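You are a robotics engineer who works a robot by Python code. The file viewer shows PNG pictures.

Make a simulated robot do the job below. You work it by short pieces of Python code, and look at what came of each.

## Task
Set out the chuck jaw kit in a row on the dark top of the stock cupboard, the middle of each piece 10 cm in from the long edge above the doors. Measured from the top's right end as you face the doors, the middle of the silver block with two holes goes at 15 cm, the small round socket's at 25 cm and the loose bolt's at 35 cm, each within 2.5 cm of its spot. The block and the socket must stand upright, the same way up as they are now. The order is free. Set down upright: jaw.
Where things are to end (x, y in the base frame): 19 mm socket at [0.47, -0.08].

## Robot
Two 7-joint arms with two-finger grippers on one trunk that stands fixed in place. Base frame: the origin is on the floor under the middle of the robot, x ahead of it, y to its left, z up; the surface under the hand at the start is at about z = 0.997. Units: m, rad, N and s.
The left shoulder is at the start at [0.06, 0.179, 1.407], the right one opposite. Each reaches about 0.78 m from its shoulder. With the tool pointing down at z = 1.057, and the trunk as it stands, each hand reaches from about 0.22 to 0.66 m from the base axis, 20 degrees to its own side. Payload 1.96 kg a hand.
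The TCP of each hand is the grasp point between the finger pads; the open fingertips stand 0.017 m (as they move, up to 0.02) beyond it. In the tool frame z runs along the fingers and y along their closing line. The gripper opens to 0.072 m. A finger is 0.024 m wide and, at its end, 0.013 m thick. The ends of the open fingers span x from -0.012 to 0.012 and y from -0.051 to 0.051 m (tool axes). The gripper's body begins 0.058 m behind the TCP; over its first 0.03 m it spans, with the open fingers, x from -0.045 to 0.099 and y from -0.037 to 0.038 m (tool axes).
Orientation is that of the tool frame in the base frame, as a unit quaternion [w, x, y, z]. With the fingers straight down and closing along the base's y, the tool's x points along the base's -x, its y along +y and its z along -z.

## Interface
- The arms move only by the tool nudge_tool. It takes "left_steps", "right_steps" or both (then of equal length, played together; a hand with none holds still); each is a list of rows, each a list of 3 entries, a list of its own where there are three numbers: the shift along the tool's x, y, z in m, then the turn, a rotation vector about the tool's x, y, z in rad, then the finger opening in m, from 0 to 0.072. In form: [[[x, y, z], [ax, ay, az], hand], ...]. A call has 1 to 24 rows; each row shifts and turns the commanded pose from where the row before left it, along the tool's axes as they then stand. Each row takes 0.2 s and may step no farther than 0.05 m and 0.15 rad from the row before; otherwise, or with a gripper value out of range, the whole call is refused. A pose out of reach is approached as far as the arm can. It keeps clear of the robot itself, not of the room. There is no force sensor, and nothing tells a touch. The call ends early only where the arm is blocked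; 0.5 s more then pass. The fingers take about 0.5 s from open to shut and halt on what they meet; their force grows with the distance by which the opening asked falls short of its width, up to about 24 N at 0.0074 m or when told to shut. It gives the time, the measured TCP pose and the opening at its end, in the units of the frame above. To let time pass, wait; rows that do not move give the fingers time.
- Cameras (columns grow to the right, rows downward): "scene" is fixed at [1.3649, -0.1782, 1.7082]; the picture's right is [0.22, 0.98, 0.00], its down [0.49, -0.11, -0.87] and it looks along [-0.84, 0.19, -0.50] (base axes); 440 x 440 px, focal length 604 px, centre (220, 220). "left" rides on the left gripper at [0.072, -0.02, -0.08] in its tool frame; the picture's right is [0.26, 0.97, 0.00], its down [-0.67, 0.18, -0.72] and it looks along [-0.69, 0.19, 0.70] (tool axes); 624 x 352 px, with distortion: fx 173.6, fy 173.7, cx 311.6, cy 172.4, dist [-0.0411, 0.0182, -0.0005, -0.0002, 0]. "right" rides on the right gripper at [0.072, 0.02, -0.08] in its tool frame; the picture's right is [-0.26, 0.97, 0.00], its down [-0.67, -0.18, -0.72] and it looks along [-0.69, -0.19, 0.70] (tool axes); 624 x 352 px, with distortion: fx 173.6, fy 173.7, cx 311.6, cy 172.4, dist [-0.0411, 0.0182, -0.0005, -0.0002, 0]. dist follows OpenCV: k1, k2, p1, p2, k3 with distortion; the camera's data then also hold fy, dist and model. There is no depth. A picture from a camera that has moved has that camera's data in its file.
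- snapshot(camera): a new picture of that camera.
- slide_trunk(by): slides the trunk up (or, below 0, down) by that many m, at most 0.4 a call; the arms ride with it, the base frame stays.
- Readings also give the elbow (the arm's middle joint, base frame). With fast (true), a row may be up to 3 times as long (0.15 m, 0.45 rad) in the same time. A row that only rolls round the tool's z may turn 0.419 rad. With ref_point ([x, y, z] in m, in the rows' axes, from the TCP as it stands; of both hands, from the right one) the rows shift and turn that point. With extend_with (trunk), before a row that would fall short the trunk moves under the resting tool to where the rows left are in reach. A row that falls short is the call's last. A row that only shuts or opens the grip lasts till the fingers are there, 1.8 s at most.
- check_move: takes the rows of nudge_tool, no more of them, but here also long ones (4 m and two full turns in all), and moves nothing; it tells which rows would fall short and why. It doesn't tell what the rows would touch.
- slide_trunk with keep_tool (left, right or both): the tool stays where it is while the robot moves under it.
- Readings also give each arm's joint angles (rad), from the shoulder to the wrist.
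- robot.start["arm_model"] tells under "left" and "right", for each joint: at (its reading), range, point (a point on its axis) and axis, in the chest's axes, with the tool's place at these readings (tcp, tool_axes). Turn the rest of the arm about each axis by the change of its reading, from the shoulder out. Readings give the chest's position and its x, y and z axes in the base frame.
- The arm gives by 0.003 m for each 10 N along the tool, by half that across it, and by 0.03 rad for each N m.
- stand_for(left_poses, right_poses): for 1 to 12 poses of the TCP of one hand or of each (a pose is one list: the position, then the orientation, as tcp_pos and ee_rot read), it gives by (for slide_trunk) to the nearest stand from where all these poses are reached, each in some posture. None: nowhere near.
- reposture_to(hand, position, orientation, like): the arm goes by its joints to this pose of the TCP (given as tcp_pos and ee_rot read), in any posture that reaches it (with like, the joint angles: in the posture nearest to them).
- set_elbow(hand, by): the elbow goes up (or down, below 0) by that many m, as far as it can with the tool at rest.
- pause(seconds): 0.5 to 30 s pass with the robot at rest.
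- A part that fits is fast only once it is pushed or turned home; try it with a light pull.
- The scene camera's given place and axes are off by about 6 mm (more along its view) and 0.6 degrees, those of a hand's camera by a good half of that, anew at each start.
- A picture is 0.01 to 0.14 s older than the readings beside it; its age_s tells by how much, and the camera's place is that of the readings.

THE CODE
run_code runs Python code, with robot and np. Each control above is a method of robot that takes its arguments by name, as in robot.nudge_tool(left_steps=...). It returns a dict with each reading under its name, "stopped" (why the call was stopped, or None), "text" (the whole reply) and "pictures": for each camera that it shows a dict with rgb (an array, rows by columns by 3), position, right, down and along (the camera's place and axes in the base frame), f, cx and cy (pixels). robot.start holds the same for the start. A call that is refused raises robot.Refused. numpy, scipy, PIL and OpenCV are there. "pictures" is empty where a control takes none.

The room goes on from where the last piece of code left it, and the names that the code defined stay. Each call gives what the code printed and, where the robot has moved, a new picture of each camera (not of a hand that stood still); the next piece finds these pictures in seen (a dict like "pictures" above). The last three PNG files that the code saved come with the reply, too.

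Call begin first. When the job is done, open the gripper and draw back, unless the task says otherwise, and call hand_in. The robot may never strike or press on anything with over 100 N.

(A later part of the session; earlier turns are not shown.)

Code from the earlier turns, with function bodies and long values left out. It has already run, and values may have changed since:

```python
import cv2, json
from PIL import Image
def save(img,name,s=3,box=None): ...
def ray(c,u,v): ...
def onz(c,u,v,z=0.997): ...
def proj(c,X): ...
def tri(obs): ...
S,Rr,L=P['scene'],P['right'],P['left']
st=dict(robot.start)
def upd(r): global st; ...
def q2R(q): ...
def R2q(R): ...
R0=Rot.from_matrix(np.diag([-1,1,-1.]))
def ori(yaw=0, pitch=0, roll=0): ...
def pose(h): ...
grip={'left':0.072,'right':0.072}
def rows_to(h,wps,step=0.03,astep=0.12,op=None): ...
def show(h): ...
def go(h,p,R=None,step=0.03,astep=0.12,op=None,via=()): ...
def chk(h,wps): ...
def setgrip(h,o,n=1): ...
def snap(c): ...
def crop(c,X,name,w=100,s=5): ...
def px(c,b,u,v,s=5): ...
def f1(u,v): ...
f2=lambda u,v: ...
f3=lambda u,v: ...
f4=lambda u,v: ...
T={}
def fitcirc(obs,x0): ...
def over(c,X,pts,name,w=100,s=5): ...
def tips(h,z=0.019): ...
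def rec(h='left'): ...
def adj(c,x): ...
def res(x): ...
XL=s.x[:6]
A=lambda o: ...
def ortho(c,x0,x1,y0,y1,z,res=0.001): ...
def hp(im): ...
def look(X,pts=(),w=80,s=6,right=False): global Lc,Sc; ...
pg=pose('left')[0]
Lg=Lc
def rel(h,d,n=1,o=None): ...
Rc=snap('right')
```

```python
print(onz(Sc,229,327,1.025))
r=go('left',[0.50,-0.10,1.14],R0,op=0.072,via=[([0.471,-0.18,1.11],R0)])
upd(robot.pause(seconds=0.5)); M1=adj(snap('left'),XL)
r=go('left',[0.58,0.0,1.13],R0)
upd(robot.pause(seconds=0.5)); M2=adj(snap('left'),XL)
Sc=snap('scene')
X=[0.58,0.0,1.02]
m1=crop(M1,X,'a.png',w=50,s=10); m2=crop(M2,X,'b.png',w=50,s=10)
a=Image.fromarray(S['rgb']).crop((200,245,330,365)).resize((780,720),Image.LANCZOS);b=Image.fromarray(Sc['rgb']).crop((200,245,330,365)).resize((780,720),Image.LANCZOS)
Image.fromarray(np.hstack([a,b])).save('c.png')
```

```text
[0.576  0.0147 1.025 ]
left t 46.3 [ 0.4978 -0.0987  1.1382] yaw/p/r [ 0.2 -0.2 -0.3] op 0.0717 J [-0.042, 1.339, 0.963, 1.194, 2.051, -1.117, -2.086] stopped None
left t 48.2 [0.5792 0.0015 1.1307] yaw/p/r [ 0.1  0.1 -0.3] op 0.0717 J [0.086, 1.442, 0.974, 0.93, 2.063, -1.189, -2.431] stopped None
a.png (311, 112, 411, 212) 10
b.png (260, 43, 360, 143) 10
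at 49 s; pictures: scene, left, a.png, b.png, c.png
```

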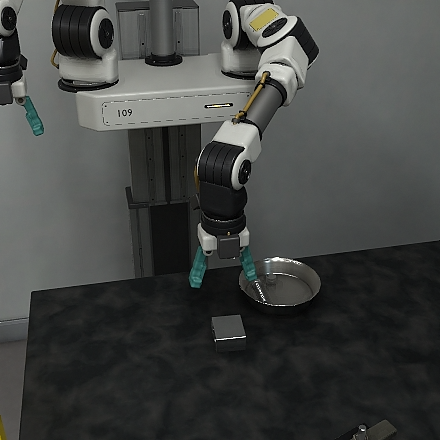

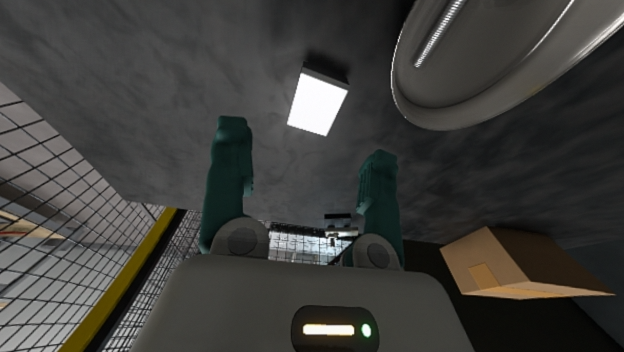

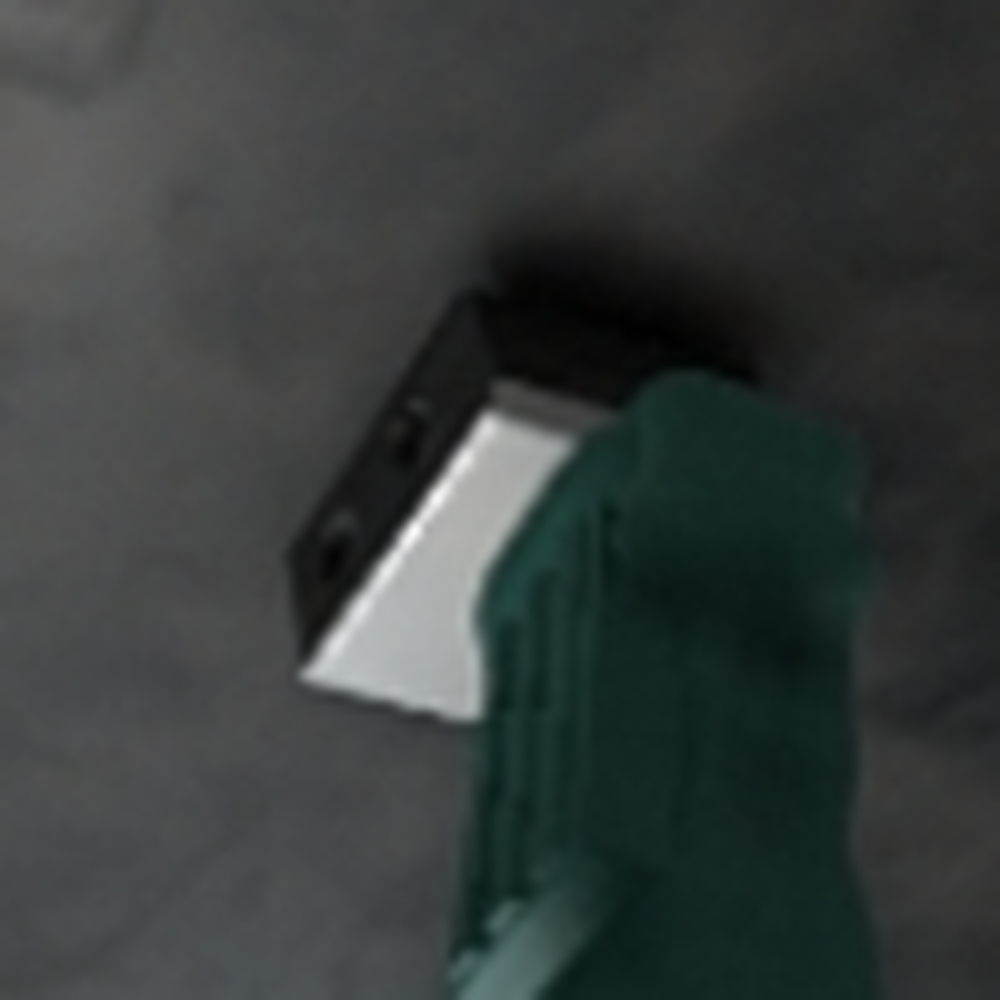

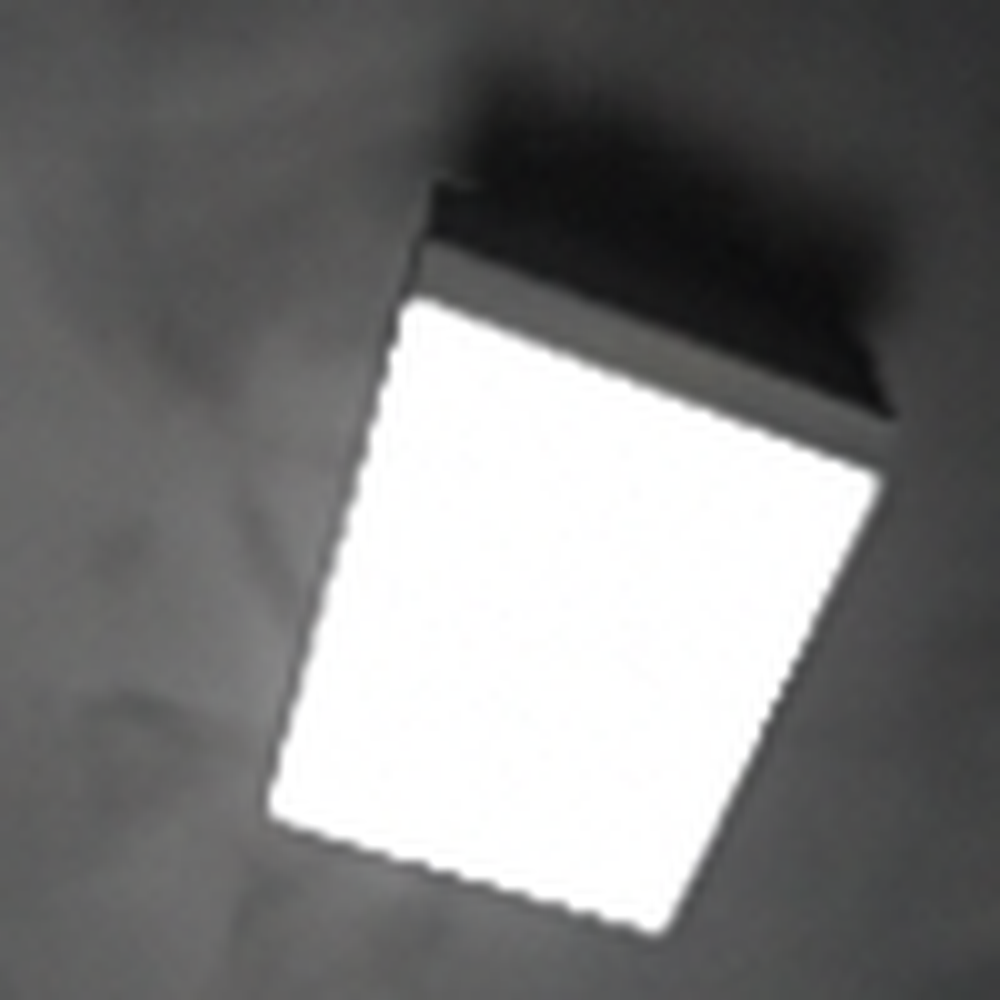

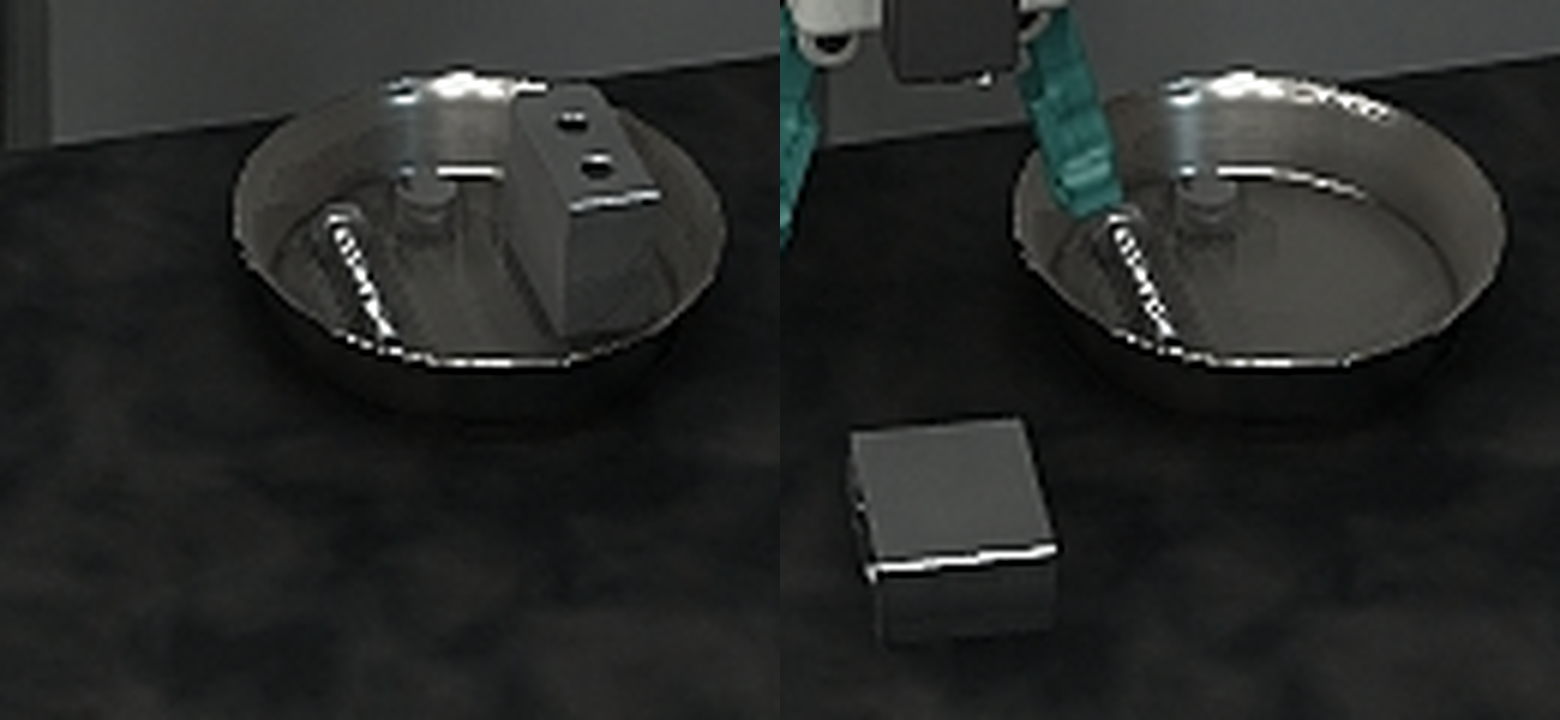

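```python
g2=lambda u,v:px(M2,m2,u,v,10); g1=lambda u,v:px(M1,m1,u,v,10)
print(tri([g2(270,815),g1(303,680)]),tri([g2(410,298),g1(487,410)]))
for q in [(410,298),(880,480),(660,935),(270,815),(427,237),(897,422)]: print(onz(*g2(*q),1.025))
r=go('left',[0.60,0.09,1.11],ori(-40))
upd(robot.pause(seconds=0.5)); M3=adj(snap('left'),XL)
r=go('left',[0.59,-0.03,1.10],ori(30),via=[([0.58,0.03,1.12],R0)])
upd(robot.pause(seconds=0.5)); M4=adj(snap('left'),XL)
X=[0.585,0.007,1.015]
m3=crop(M3,X,'a.png',w=50,s=10); m4=crop(M4,X,'b.png',w=50,s=10)
def gam(name,g=0.5):
    a=np.array(Image.open(name))/255.; Image.fromarray((a**g*255).astype(np.uint8)).save(name)
gam('a.png');gam('b.png')
```

```text
(array([ 0.6188, -0.0177,  1.0256]), [array([-0.3,  0.2]), array([ 0.2, -0.2])]) (array([ 0.5617, -0.0141,  1.0238]), [array([ 0.2, -0.2]), array([-0.1,  0.1])])
[ 0.5615 -0.0142  1.025 ]
[0.5649 0.0347 1.025 ]
[0.6221 0.031  1.025 ]
[ 0.6188 -0.0175  1.025 ]
[ 0.5561 -0.0139  1.025 ]
[0.5593 0.034  1.025 ]
left t 51.4 [0.5942 0.0638 1.1169] yaw/p/r [-28.2   0.3   0.2] op 0.0717 J [0.236, 1.548, 1.129, 0.915, 1.866, -1.244, -3.011] stopped None
left t 54.8 [ 0.5893 -0.03    1.0994] yaw/p/r [29.9  0.4 -0.2] op 0.0717 J [-0.087, 1.66, 1.155, 0.572, 1.883, -1.272, -1.99] stopped None
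a.png (204, 50, 304, 150) 10
b.png (288, 76, 388, 176) 10
at 55 s; pictures: scene, left, a.png, b.png
```

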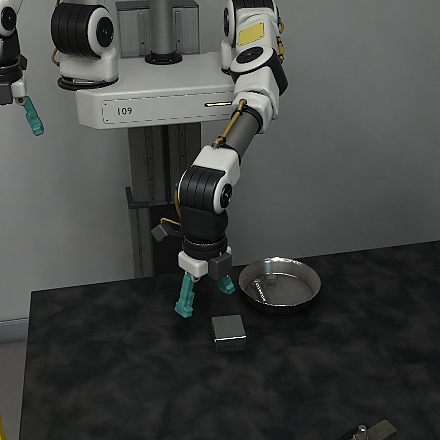

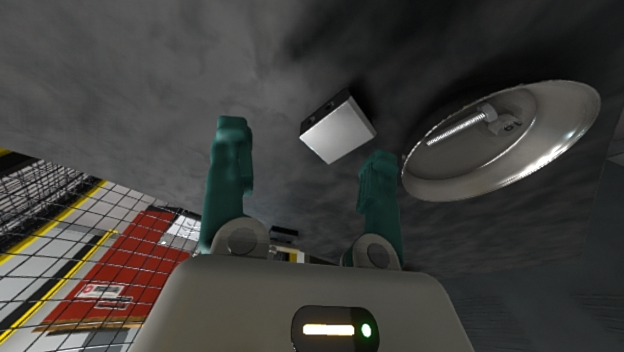

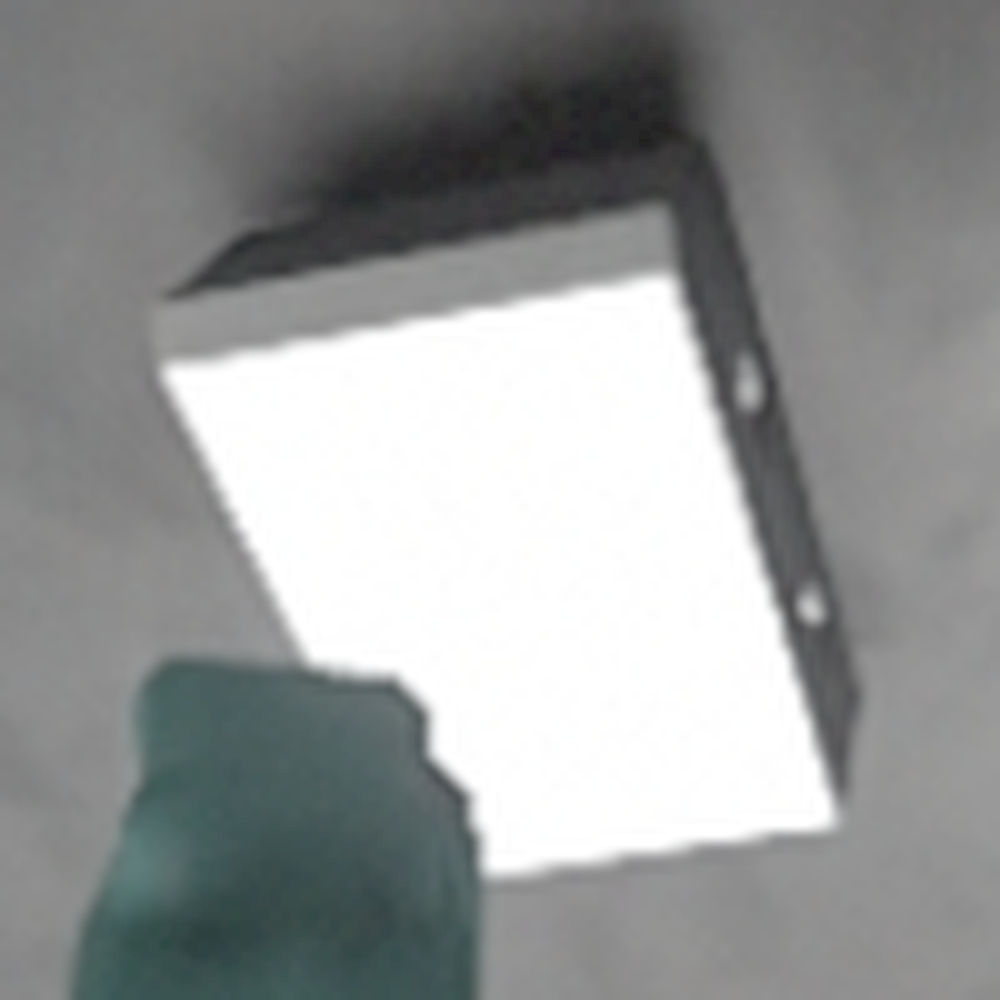

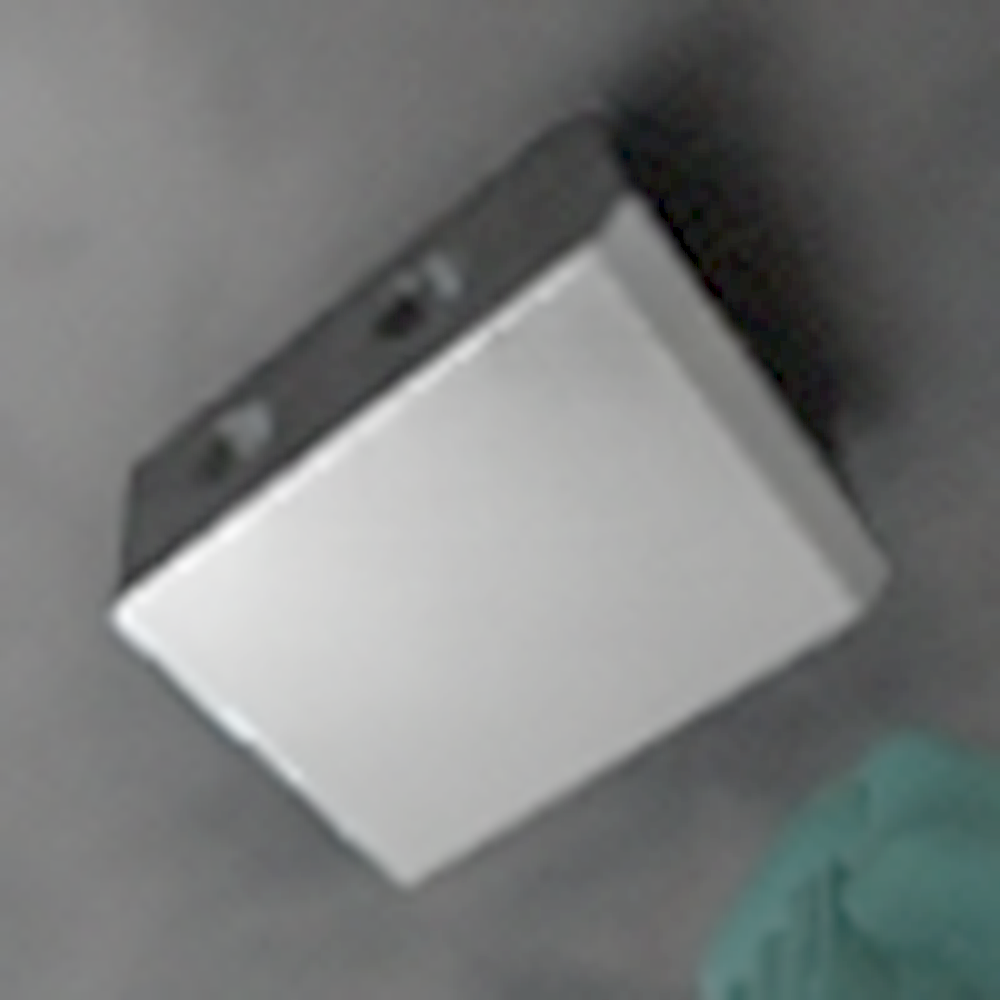

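```python
def toolview(c,p,R,x,name,res=0.00012):
    ys=np.arange(-0.06,0.06,res); zs=np.arange(-0.06,0.03,res)
    Z,Y=np.meshgrid(zs,ys,indexing='ij')
    Pw=p+R.apply(np.c_[np.full(Y.size,x),Y.ravel(),Z.ravel()])
    q=proj(c,Pw).reshape(*Y.shape,2).astype(np.float32)
    im=cv2.remap(np.asarray(c['rgb']),q[...,0],q[...,1],cv2.INTER_CUBIC)
    im=((im/255.)**0.55*255).astype(np.uint8).copy()
    for y in np.arange(-0.06,0.06,0.01): cv2.line(im,(int((y+.06)/res),0),(int((y+.06)/res),im.shape[0]),(255,0,0) if abs(y)<1e-6 else (255,255,0),1)
    for z in np.arange(-0.06,0.03,0.01): cv2.line(im,(0,int((z+.06)/res)),(im.shape[1],int((z+.06)/res)),(255,0,0) if abs(z)<1e-6 else (255,255,0),1)
    Image.fromarray(im).save(name)
toolview(M4,*pose('left'),0.011,'a.png')
toolview(Lg,pg,R0,0.011,'b.png')
```

```text
at 55 s; pictures: a.png, b.png
```

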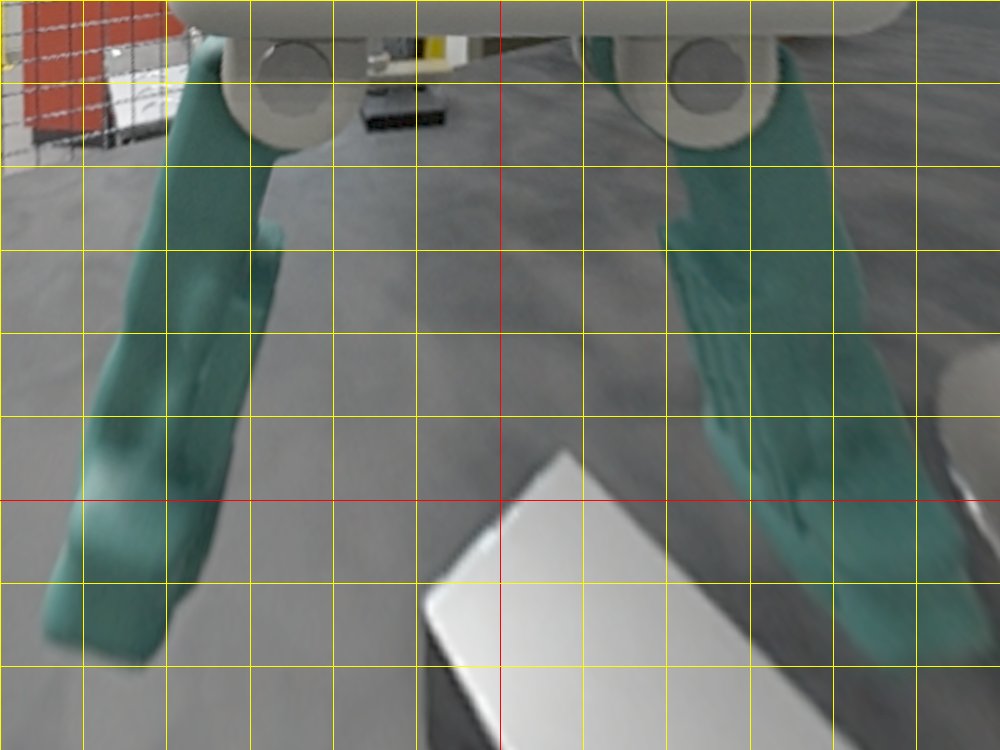

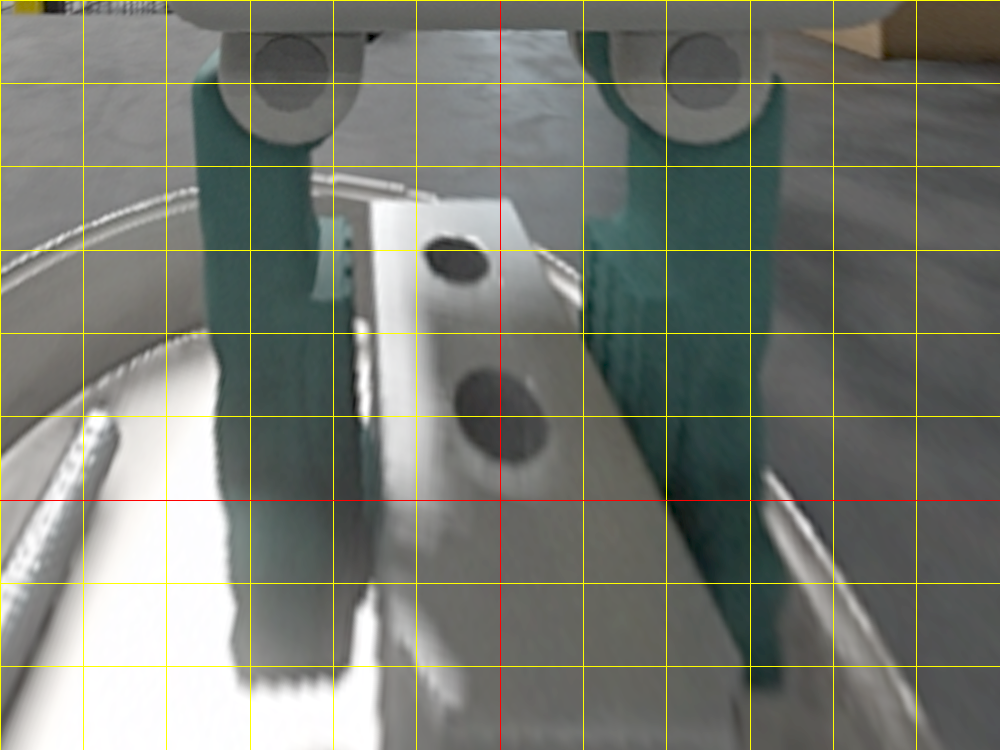

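```python
Rb=ori(-3.3)
r=go('left',[0.5895,0.0085,1.08],Rb,op=0.064)
r=go('left',[0.5895,0.0085,1.048],Rb,step=0.012)
upd(robot.pause(seconds=0.5)); show('left')
cor=[[0.5615,-0.0142,1.025],[0.5649,0.0347,1.025],[0.6221,0.031,1.025],[0.6188,-0.0175,1.025]]
look([0.5895,0.0085,1.025],cor,w=100,s=5)
```

```text
left t 56.7 [0.5894 0.0088 1.0808] yaw/p/r [-3.3 -0.1  0.2] op 0.0639 J [0.045, 1.672, 1.152, 0.705, 1.827, -1.223, -2.562] stopped None
left t 57.7 [0.5904 0.0067 1.0466] yaw/p/r [-3.3  0.   0.1] op 0.0639 J [-0.044, 1.766, 1.157, 0.525, 1.833, -1.197, -2.637] stopped None
left t 58.2 [0.5907 0.0071 1.0469] yaw/p/r [-3.3 -0.1  0.1] op 0.0639 J [-0.042, 1.765, 1.157, 0.529, 1.831, -1.196, -2.634] stopped None
a.png (212, 41, 412, 241) 5
b.png (167, 272, 287, 392) 8
at 58 s; pictures: scene, left, a.png, b.png
```

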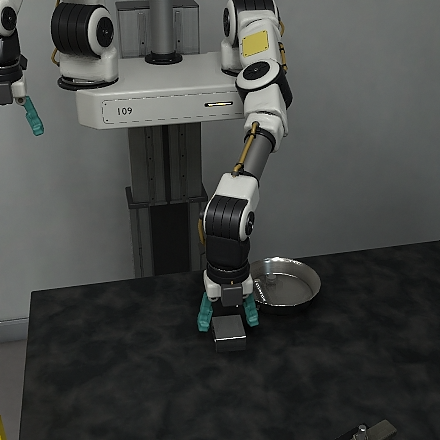

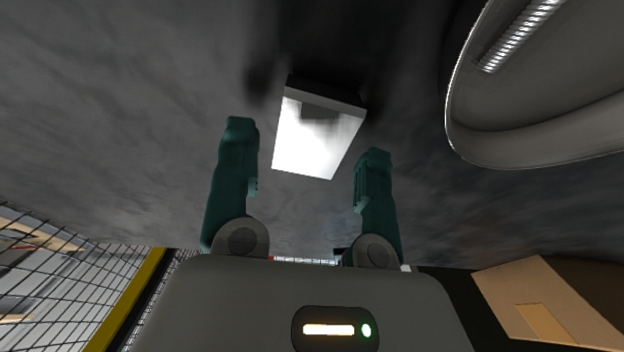

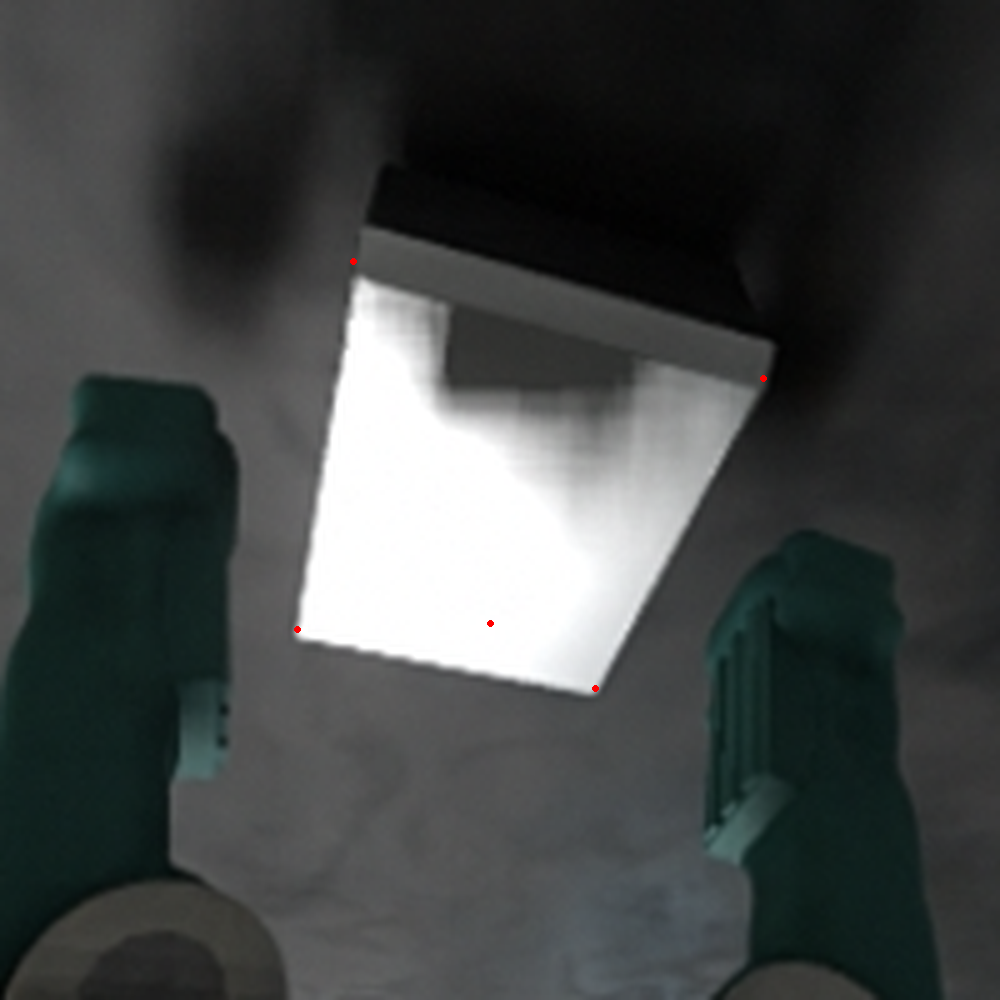

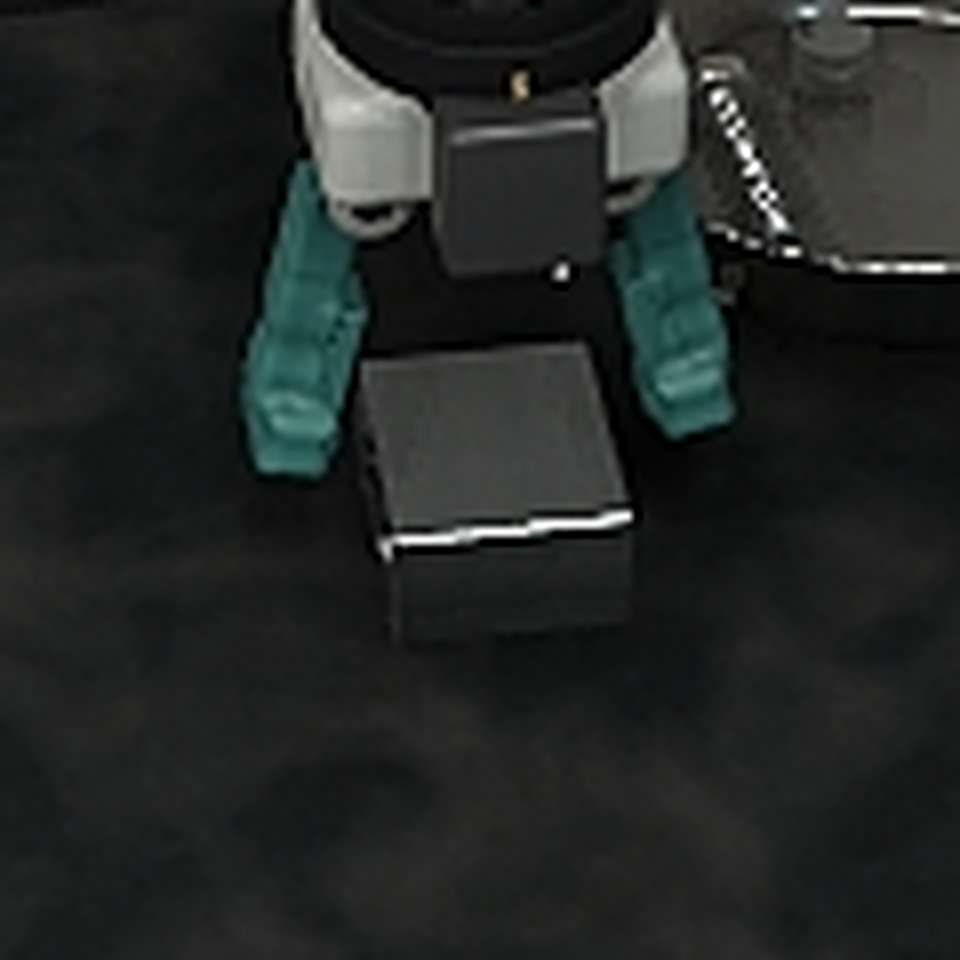

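```python
rel('left',[0,0,0.015],2)
r=upd(robot.slide_trunk(by=-0.10,keep_tool='left')); show('left'); show('right'); print(st['left_elbow'])
for C,yw in [([0.48,-0.08],-30),([0.48,-0.06],-20),([0.47,-0.12],-35)]:
    print(C,yw)
    chk('left',[([0.5895,0.0085,1.021],Rb),(C+[1.024],ori(yw)),(C+[1.08],ori(yw)),(C+[1.08],ori(yw+90)),(C+[1.06],ori(yw+90,-35)),(C+[1.022],ori(yw+90,-35)),(C+[1.04],ori(yw+90,10)),(C+[1.04],ori(yw+90,55))])
```

```text
left t 59.1 [0.5924 0.0084 1.0631] yaw/p/r [-3.3 -0.1  0.1] op 0.0639 J [-0.003, 1.723, 1.155, 0.606, 1.827, -1.21, -2.601] stopped None
left t 61.1 [0.5914 0.0089 1.064 ] yaw/p/r [-3.3 -0.1  0.1] op 0.0639 J [0.119, 1.496, 1.185, 0.866, 1.881, -1.33, -2.501] stopped None
right t 61.1 [ 0.3019 -0.3205  1.2013] yaw/p/r [-0.   0.1 -0.1] op 0.072 J [0.517, -0.03, -0.014, 2.356, -0.003, 0.813, -0.529] stopped None
[0.3305, 0.1778, 1.3145]
[0.48, -0.08] -30
every row is in reach
[0.48, -0.06] -20
every row is in reach
[0.47, -0.12] -35
every row is in reach
at 61 s; pictures: scene, right, left
```

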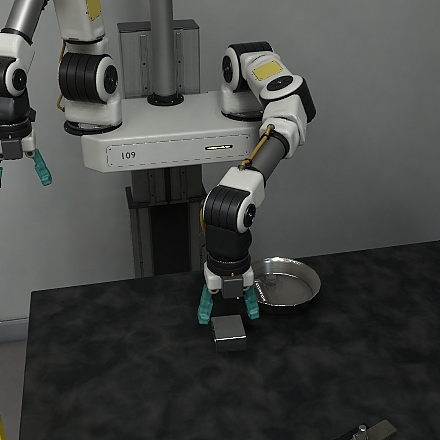

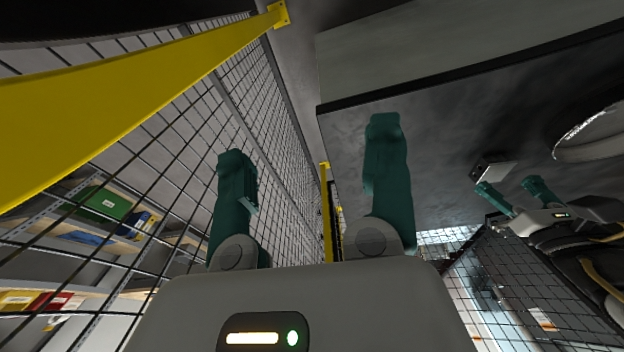

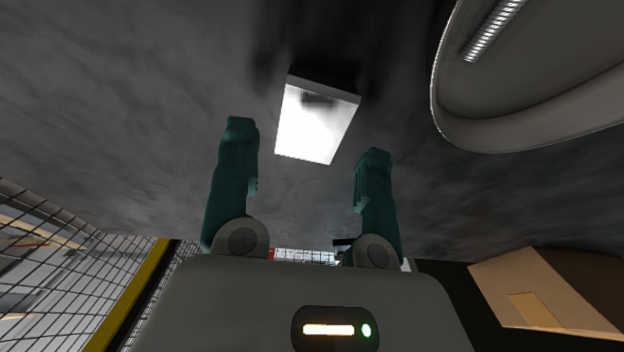

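```python
r=go('left',[0.590,0.0085,1.035],Rb,step=0.01)
r=go('left',[0.590,0.0085,1.022],Rb,step=0.005)
r=setgrip('left',0.0)
upd(robot.pause(seconds=0.5)); show('left')
pg2=pose('left'); G0=snap('left')
rel('left',[0,0,0.005],3)
G1=snap('left')
upd(robot.pause(seconds=4)); show('left')
G2=snap('left')
def strip(cs,name,box=(230,70,410,250),s=3,g=0.6):
    ims=[np.array(Image.fromarray(c['rgb']).crop(box).resize(((box[2]-box[0])*s,(box[3]-box[1])*s),Image.LANCZOS)) for c in cs]
    Image.fromarray(((np.hstack(ims)/255.)**g*255).astype(np.uint8)).save(name)
strip([G0,G1,G2],'a.png')
crop(snap('scene'),[0.59,0.0085,1.02],'b.png',w=50,s=8); gam('b.png',0.6)
```

```text
left t 62.2 [0.5899 0.0071 1.0361] yaw/p/r [-3.3  0.   0.1] op 0.0639 J [0.101, 1.55, 1.164, 0.834, 1.862, -1.288, -2.51] stopped None
left t 63.2 [0.5916 0.0091 1.0201] yaw/p/r [-3.3  0.1 -0.2] op 0.0639 J [0.093, 1.581, 1.161, 0.805, 1.859, -1.269, -2.527] stopped None
left t 64.5 [0.5913 0.0091 1.0201] yaw/p/r [-3.3  0.1 -0.1] op 0.0514 J [0.098, 1.58, 1.159, 0.815, 1.857, -1.265, -2.522] stopped None
left t 65.0 [0.5906 0.0094 1.0201] yaw/p/r [-3.3  0.1 -0.1] op 0.0514 J [0.098, 1.58, 1.159, 0.817, 1.857, -1.265, -2.522] stopped None
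left t 66.1 [0.5905 0.0081 1.0232] yaw/p/r [-3.3  0.1 -0.1] op 0.0514 J [0.105, 1.571, 1.161, 0.831, 1.857, -1.269, -2.515] stopped None
left t 70.1 [0.5902 0.008  1.0233] yaw/p/r [-3.3  0.1 -0.1] op 0.0514 J [0.106, 1.569, 1.161, 0.834, 1.857, -1.269, -2.513] stopped None
b.png (177, 285, 277, 385) 8
at 70 s; pictures: scene, left, a.png, b.png
```

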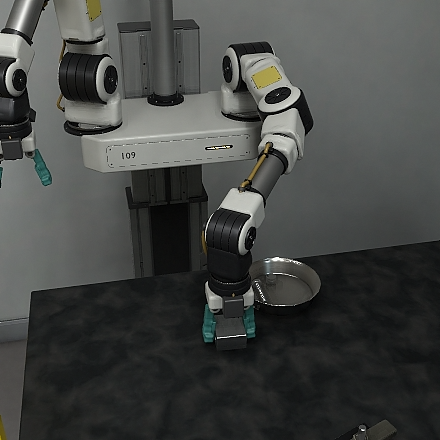

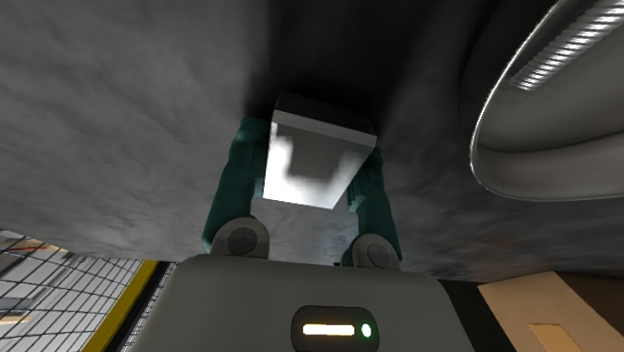

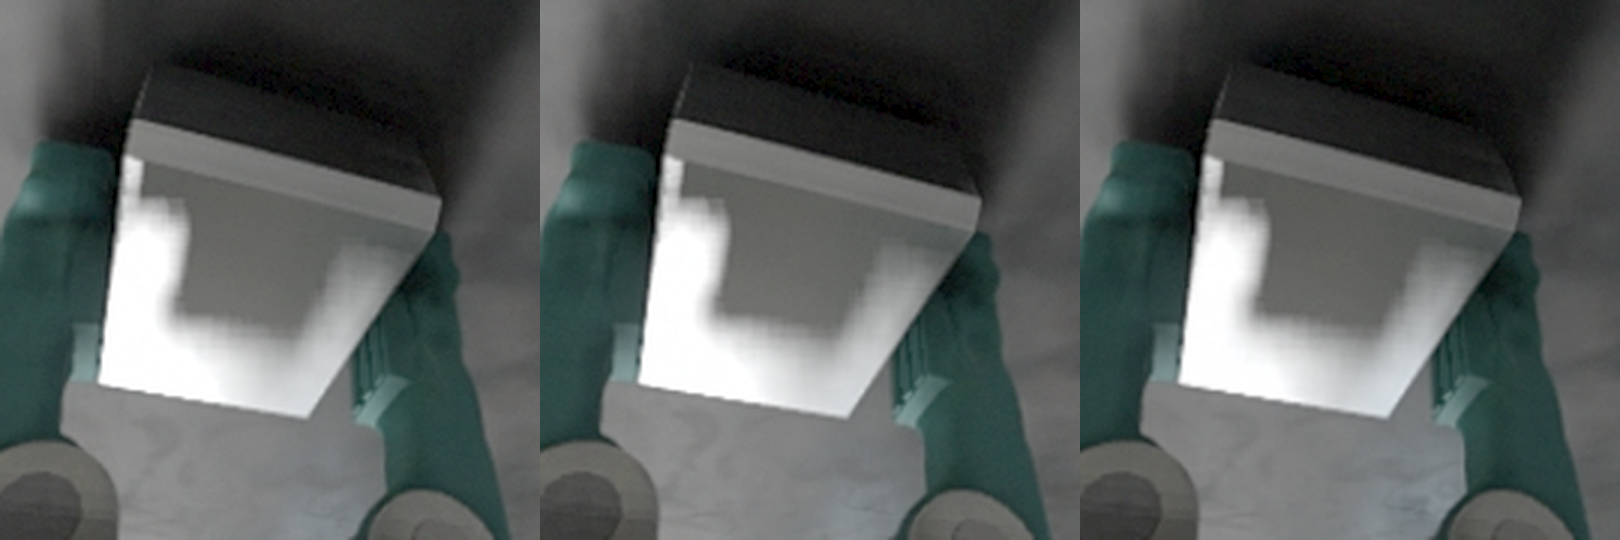

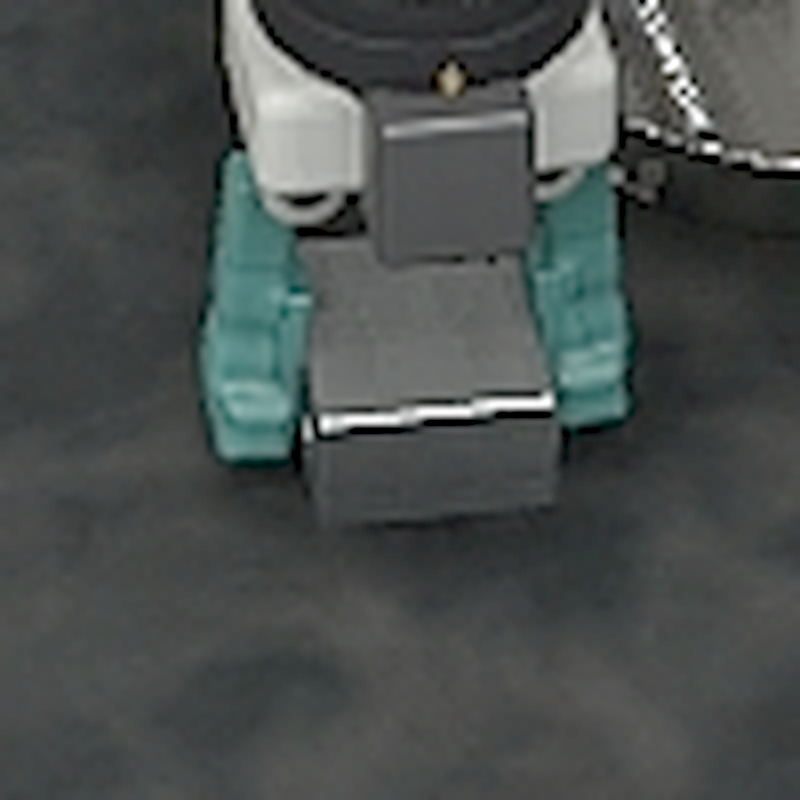

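```python
rel('left',[0,0,0.004],2)
p0=pose('left')[0].copy(); p0[2]=1.0275; p1=np.array([0.475,-0.10,1.0275])
Gs=[]
for f in (1/3,2/3,1):
    r=go('left',p0+(p1-p0)*f,ori(-3.3-26.7*f),step=0.006,astep=0.04)
    Gs.append(snap('left'))
    if abs(st['left_opening']-0.0514)>0.002 or r['stopped']: print('!!'); break
strip(Gs,'a.png')
```

```text
left t 70.8 [0.59   0.0069 1.0269] yaw/p/r [-3.2  0.   0. ] op 0.0514 J [0.108, 1.56, 1.162, 0.841, 1.859, -1.272, -2.508] stopped None
left t 73.1 [ 0.5512 -0.0263  1.0293] yaw/p/r [-12.    0.1  -0.1] op 0.0514 J [0.136, 1.513, 1.162, 1.068, 1.829, -1.243, -2.471] stopped None
left t 75.4 [ 0.5145 -0.0645  1.0278] yaw/p/r [-21.   -0.1  -0.1] op 0.0514 J [0.108, 1.492, 1.164, 1.208, 1.798, -1.218, -2.466] stopped None
left t 77.7 [ 0.4726 -0.1013  1.0286] yaw/p/r [-30.    0.2   0.2] op 0.0514 J [0.061, 1.475, 1.168, 1.314, 1.773, -1.211, -2.468] stopped None
at 78 s; pictures: scene, left, a.png
```

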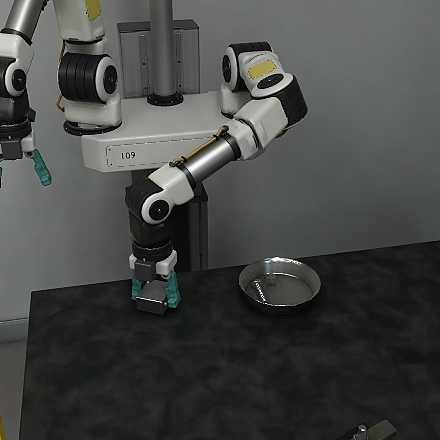

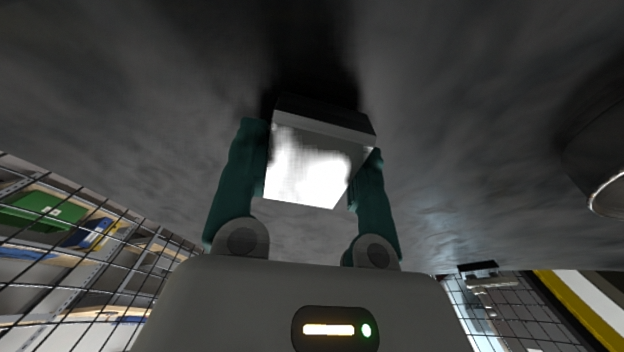

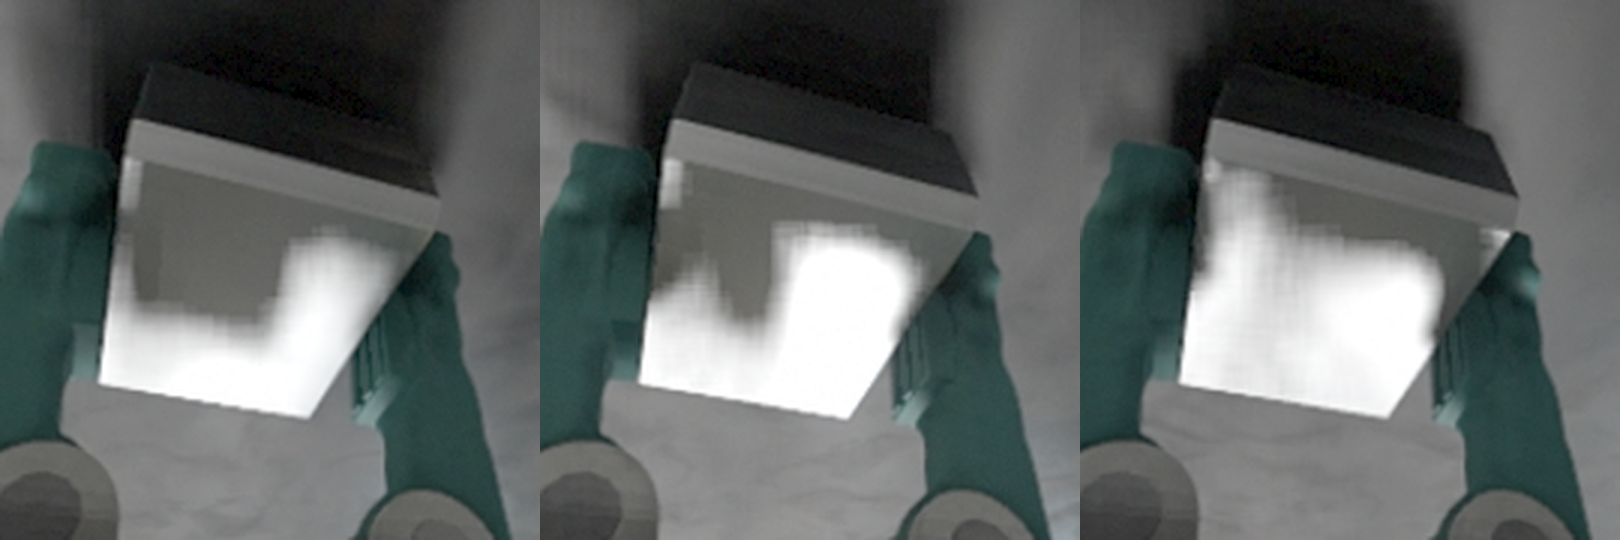

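```python
rel('left',[0,0,1.0197-pose('left')[0][2]],4)
pb=pose('left')[0].copy()
setgrip('left',0.068)
rel('left',[0,0,0.06],5)
upd(robot.pause(seconds=0.5)); N1=adj(snap('left'),XL)
ey=np.array([np.sin(np.radians(30)),np.cos(np.radians(30)),0]); ex=np.array([ey[1],-ey[0],0])
C=np.array([pb[0],pb[1],1.011])
r=go('left',C+[0,0,0.07],ori(60),op=0.072)
r=go('left',C-ey*0.04+[0,0,0.05],ori(60,-20),step=0.015,astep=0.08)
upd(robot.pause(seconds=0.5)); N2=adj(snap('left'),XL)
n1=crop(N1,C,'a.png',w=60,s=8); n2=crop(N2,C,'b.png',w=60,s=8); gam('a.png',.7); gam('b.png',.6)
print(st['left_elbow'])
```

```text
left t 78.8 [ 0.4742 -0.1007  1.0207] yaw/p/r [-30.    0.2   0.2] op 0.0514 J [0.052, 1.491, 1.159, 1.3, 1.766, -1.201, -2.47] stopped None
left t 79.6 [ 0.4723 -0.0994  1.0205] yaw/p/r [-30.5   0.    0. ] op 0.0675 J [0.054, 1.492, 1.159, 1.302, 1.766, -1.201, -2.478] stopped None
left t 81.0 [ 0.4736 -0.101   1.0783] yaw/p/r [-30.5   0.    0.1] op 0.0675 J [0.091, 1.389, 1.23, 1.358, 1.827, -1.286, -2.473] stopped None
left t 84.6 [ 0.4733 -0.1007  1.0819] yaw/p/r [60.  -0.   0.3] op 0.0714 J [0.058, 1.3, 1.131, 1.358, 1.951, -1.218, -0.923] stopped None
left t 86.2 [ 0.4541 -0.1347  1.06  ] yaw/p/r [ 60.1 -19.7  -0.4] op 0.0714 J [-0.267, 1.314, 0.962, 1.215, 1.81, -1.372, -0.723] stopped None
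a.png (250, 54, 370, 174) 8
b.png (245, 77, 365, 197) 8
[0.3109, 0.0798, 1.3591]
at 87 s; pictures: scene, left, a.png, b.png
```

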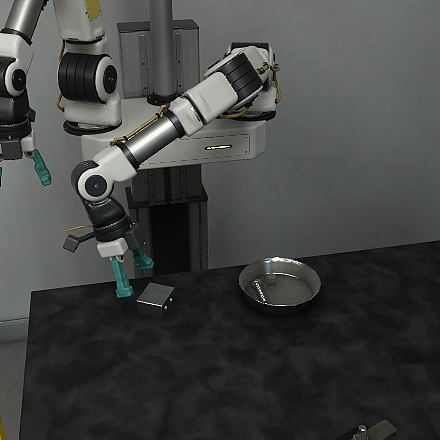

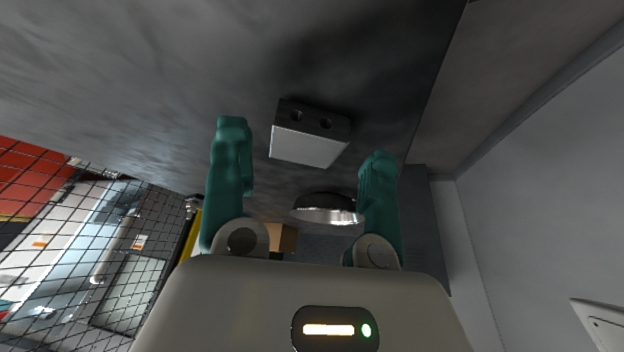

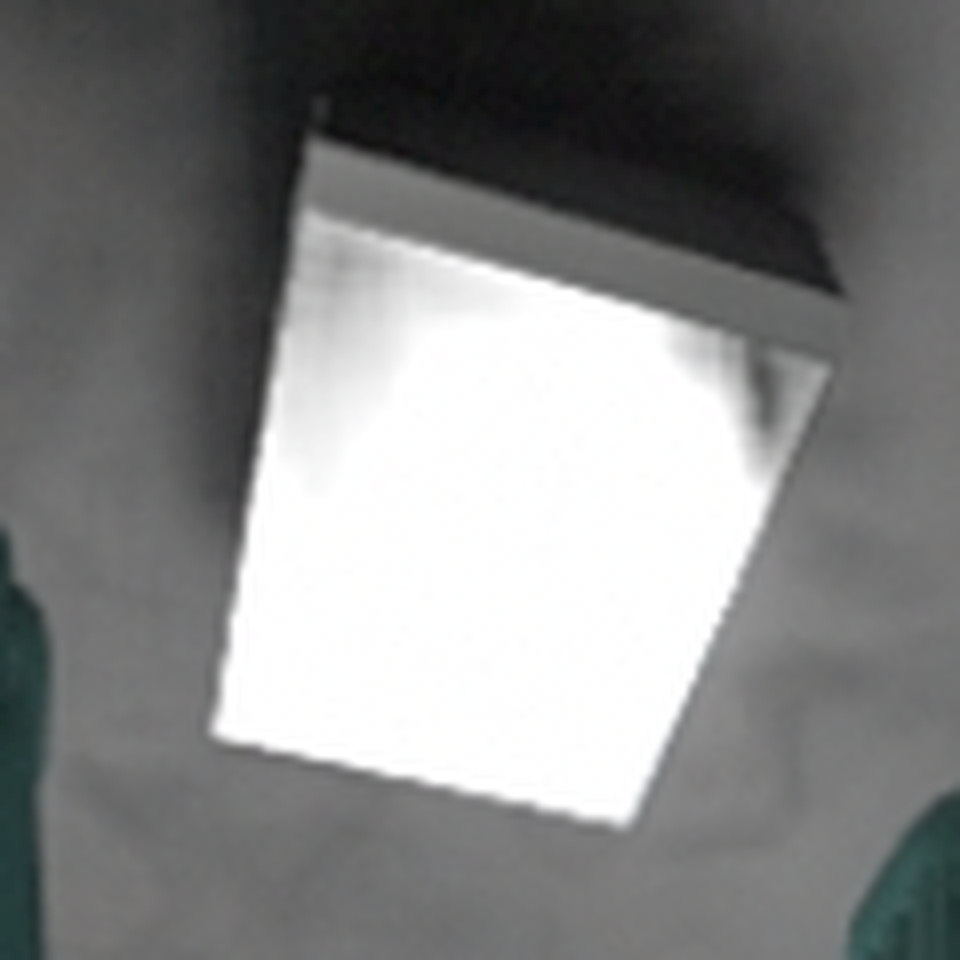

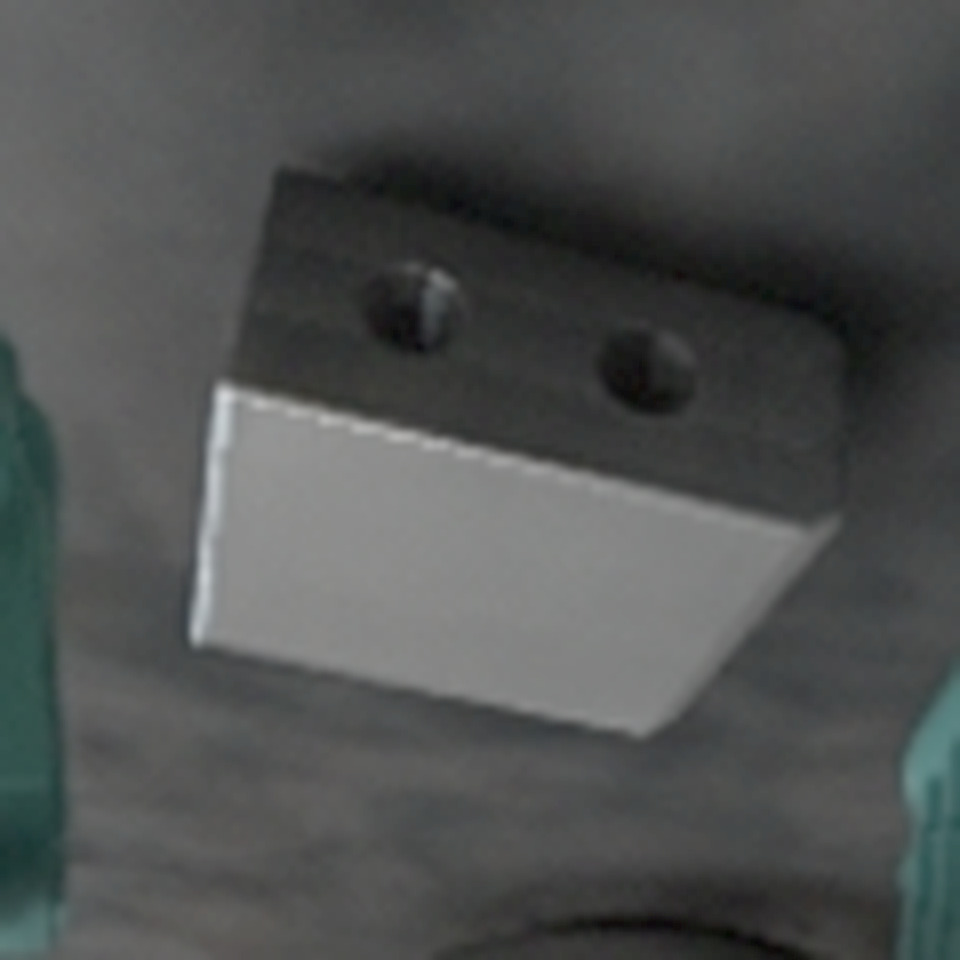

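```python
k1=lambda u,v:px(N1,n1,u,v,8); k2=lambda u,v:px(N2,n2,u,v,8)
cs=[]
for a,b in [((303,208),(808,533)),((833,364),(645,738)),((628,828),(192,642)),((212,737),(218,383))]:
    X,e=tri([k1(*a),k2(*b)]); print(X,e,onz(*k1(*a),1.025),onz(*k2(*b),1.025)); cs.append((onz(*k1(*a),1.025)+onz(*k2(*b),1.025))/2)
cs=np.array(cs)
d=(cs[3]-cs[0])+(cs[2]-cs[1]); yw=np.degrees(np.arctan2(d[1],d[0])); print('yaw',yw,np.linalg.norm(d)/2,np.linalg.norm(cs[1]-cs[0]))
ex=d/np.linalg.norm(d); ey=np.array([-ex[1],ex[0],0])
print('nose',(onz(*k1(312,135),1.0205)-cs[0])@ex,(onz(*k1(848,298),1.0205)-cs[1])@ex)
C=cs.mean(0)-ex*0.002; C[2]=1.011; print(C)
```

```text
[ 0.4379 -0.1069  1.0249] [array([-0.2, -0.6]), array([-0.4,  0.1])] [ 0.4382 -0.1068  1.025 ] [ 0.4375 -0.1071  1.025 ]
[ 0.4625 -0.0653  1.0257] [array([-0.1, -0.4]), array([-0.2,  0.1])] [ 0.4631 -0.0652  1.025 ] [ 0.4625 -0.0642  1.025 ]
[ 0.5125 -0.094   1.0251] [array([-0. , -0.2]), array([-0.1,  0.1])] [ 0.5128 -0.094   1.025 ] [ 0.5125 -0.0939  1.025 ]
[ 0.4873 -0.1363  1.0246] [array([-0.1, -0.3]), array([-0.4,  0.2])] [ 0.4874 -0.1362  1.025 ] [ 0.4866 -0.1369  1.025 ]
yaw -30.78744175365513 0.05757036282067158 0.049103316617611144
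nose -0.004114888264693055 -0.003852215397755619
[ 0.4734 -0.0995  1.011 ]
at 87 s; pictures: none, as the robot has not moved
```

```python
Rt=ori(yw+90,-35)
pt=np.array([C[0],C[1],0.997+0.026])-ey*0.004
zt=Rt.apply([0,0,1])
r=go('left',pt-zt*0.035,Rt,step=0.01,astep=0.06)
r=go('left',pt-zt*0.018,Rt,step=0.006)
upd(robot.pause(seconds=0.5)); show('left')
print('err tool',Rt.inv().apply(pose('left')[0]-pt))
look(C+[0,0,0.01],cs,w=100,s=5); gam('a.png',.7); gam('b.png',.6)
Rc=snap('right'); crop(Rc,C+[0,0,0.03],'c.png',w=60,s=8); gam('c.png',.6)
```

```text
left t 88.2 [ 0.461  -0.1205  1.0536] yaw/p/r [ 59.1 -35.4   0.2] op 0.0714 J [-0.405, 1.347, 0.836, 1.126, 1.719, -1.508, -0.693] stopped None
left t 89.3 [ 0.4659 -0.1106  1.0371] yaw/p/r [ 59.2 -35.   -0.1] op 0.0714 J [-0.384, 1.37, 0.82, 1.134, 1.702, -1.47, -0.688] stopped None
left t 89.8 [ 0.4658 -0.1107  1.0372] yaw/p/r [ 59.2 -35.   -0.1] op 0.0714 J [-0.382, 1.37, 0.82, 1.134, 1.702, -1.47, -0.688] stopped None
err tool [-0.0004  0.0008 -0.0171]
a.png (207, 46, 407, 246) 5
b.png (95, 241, 215, 361) 8
c.png (399, 86, 519, 206) 8
at 90 s; pictures: scene, left, a.png, b.png, c.png
```

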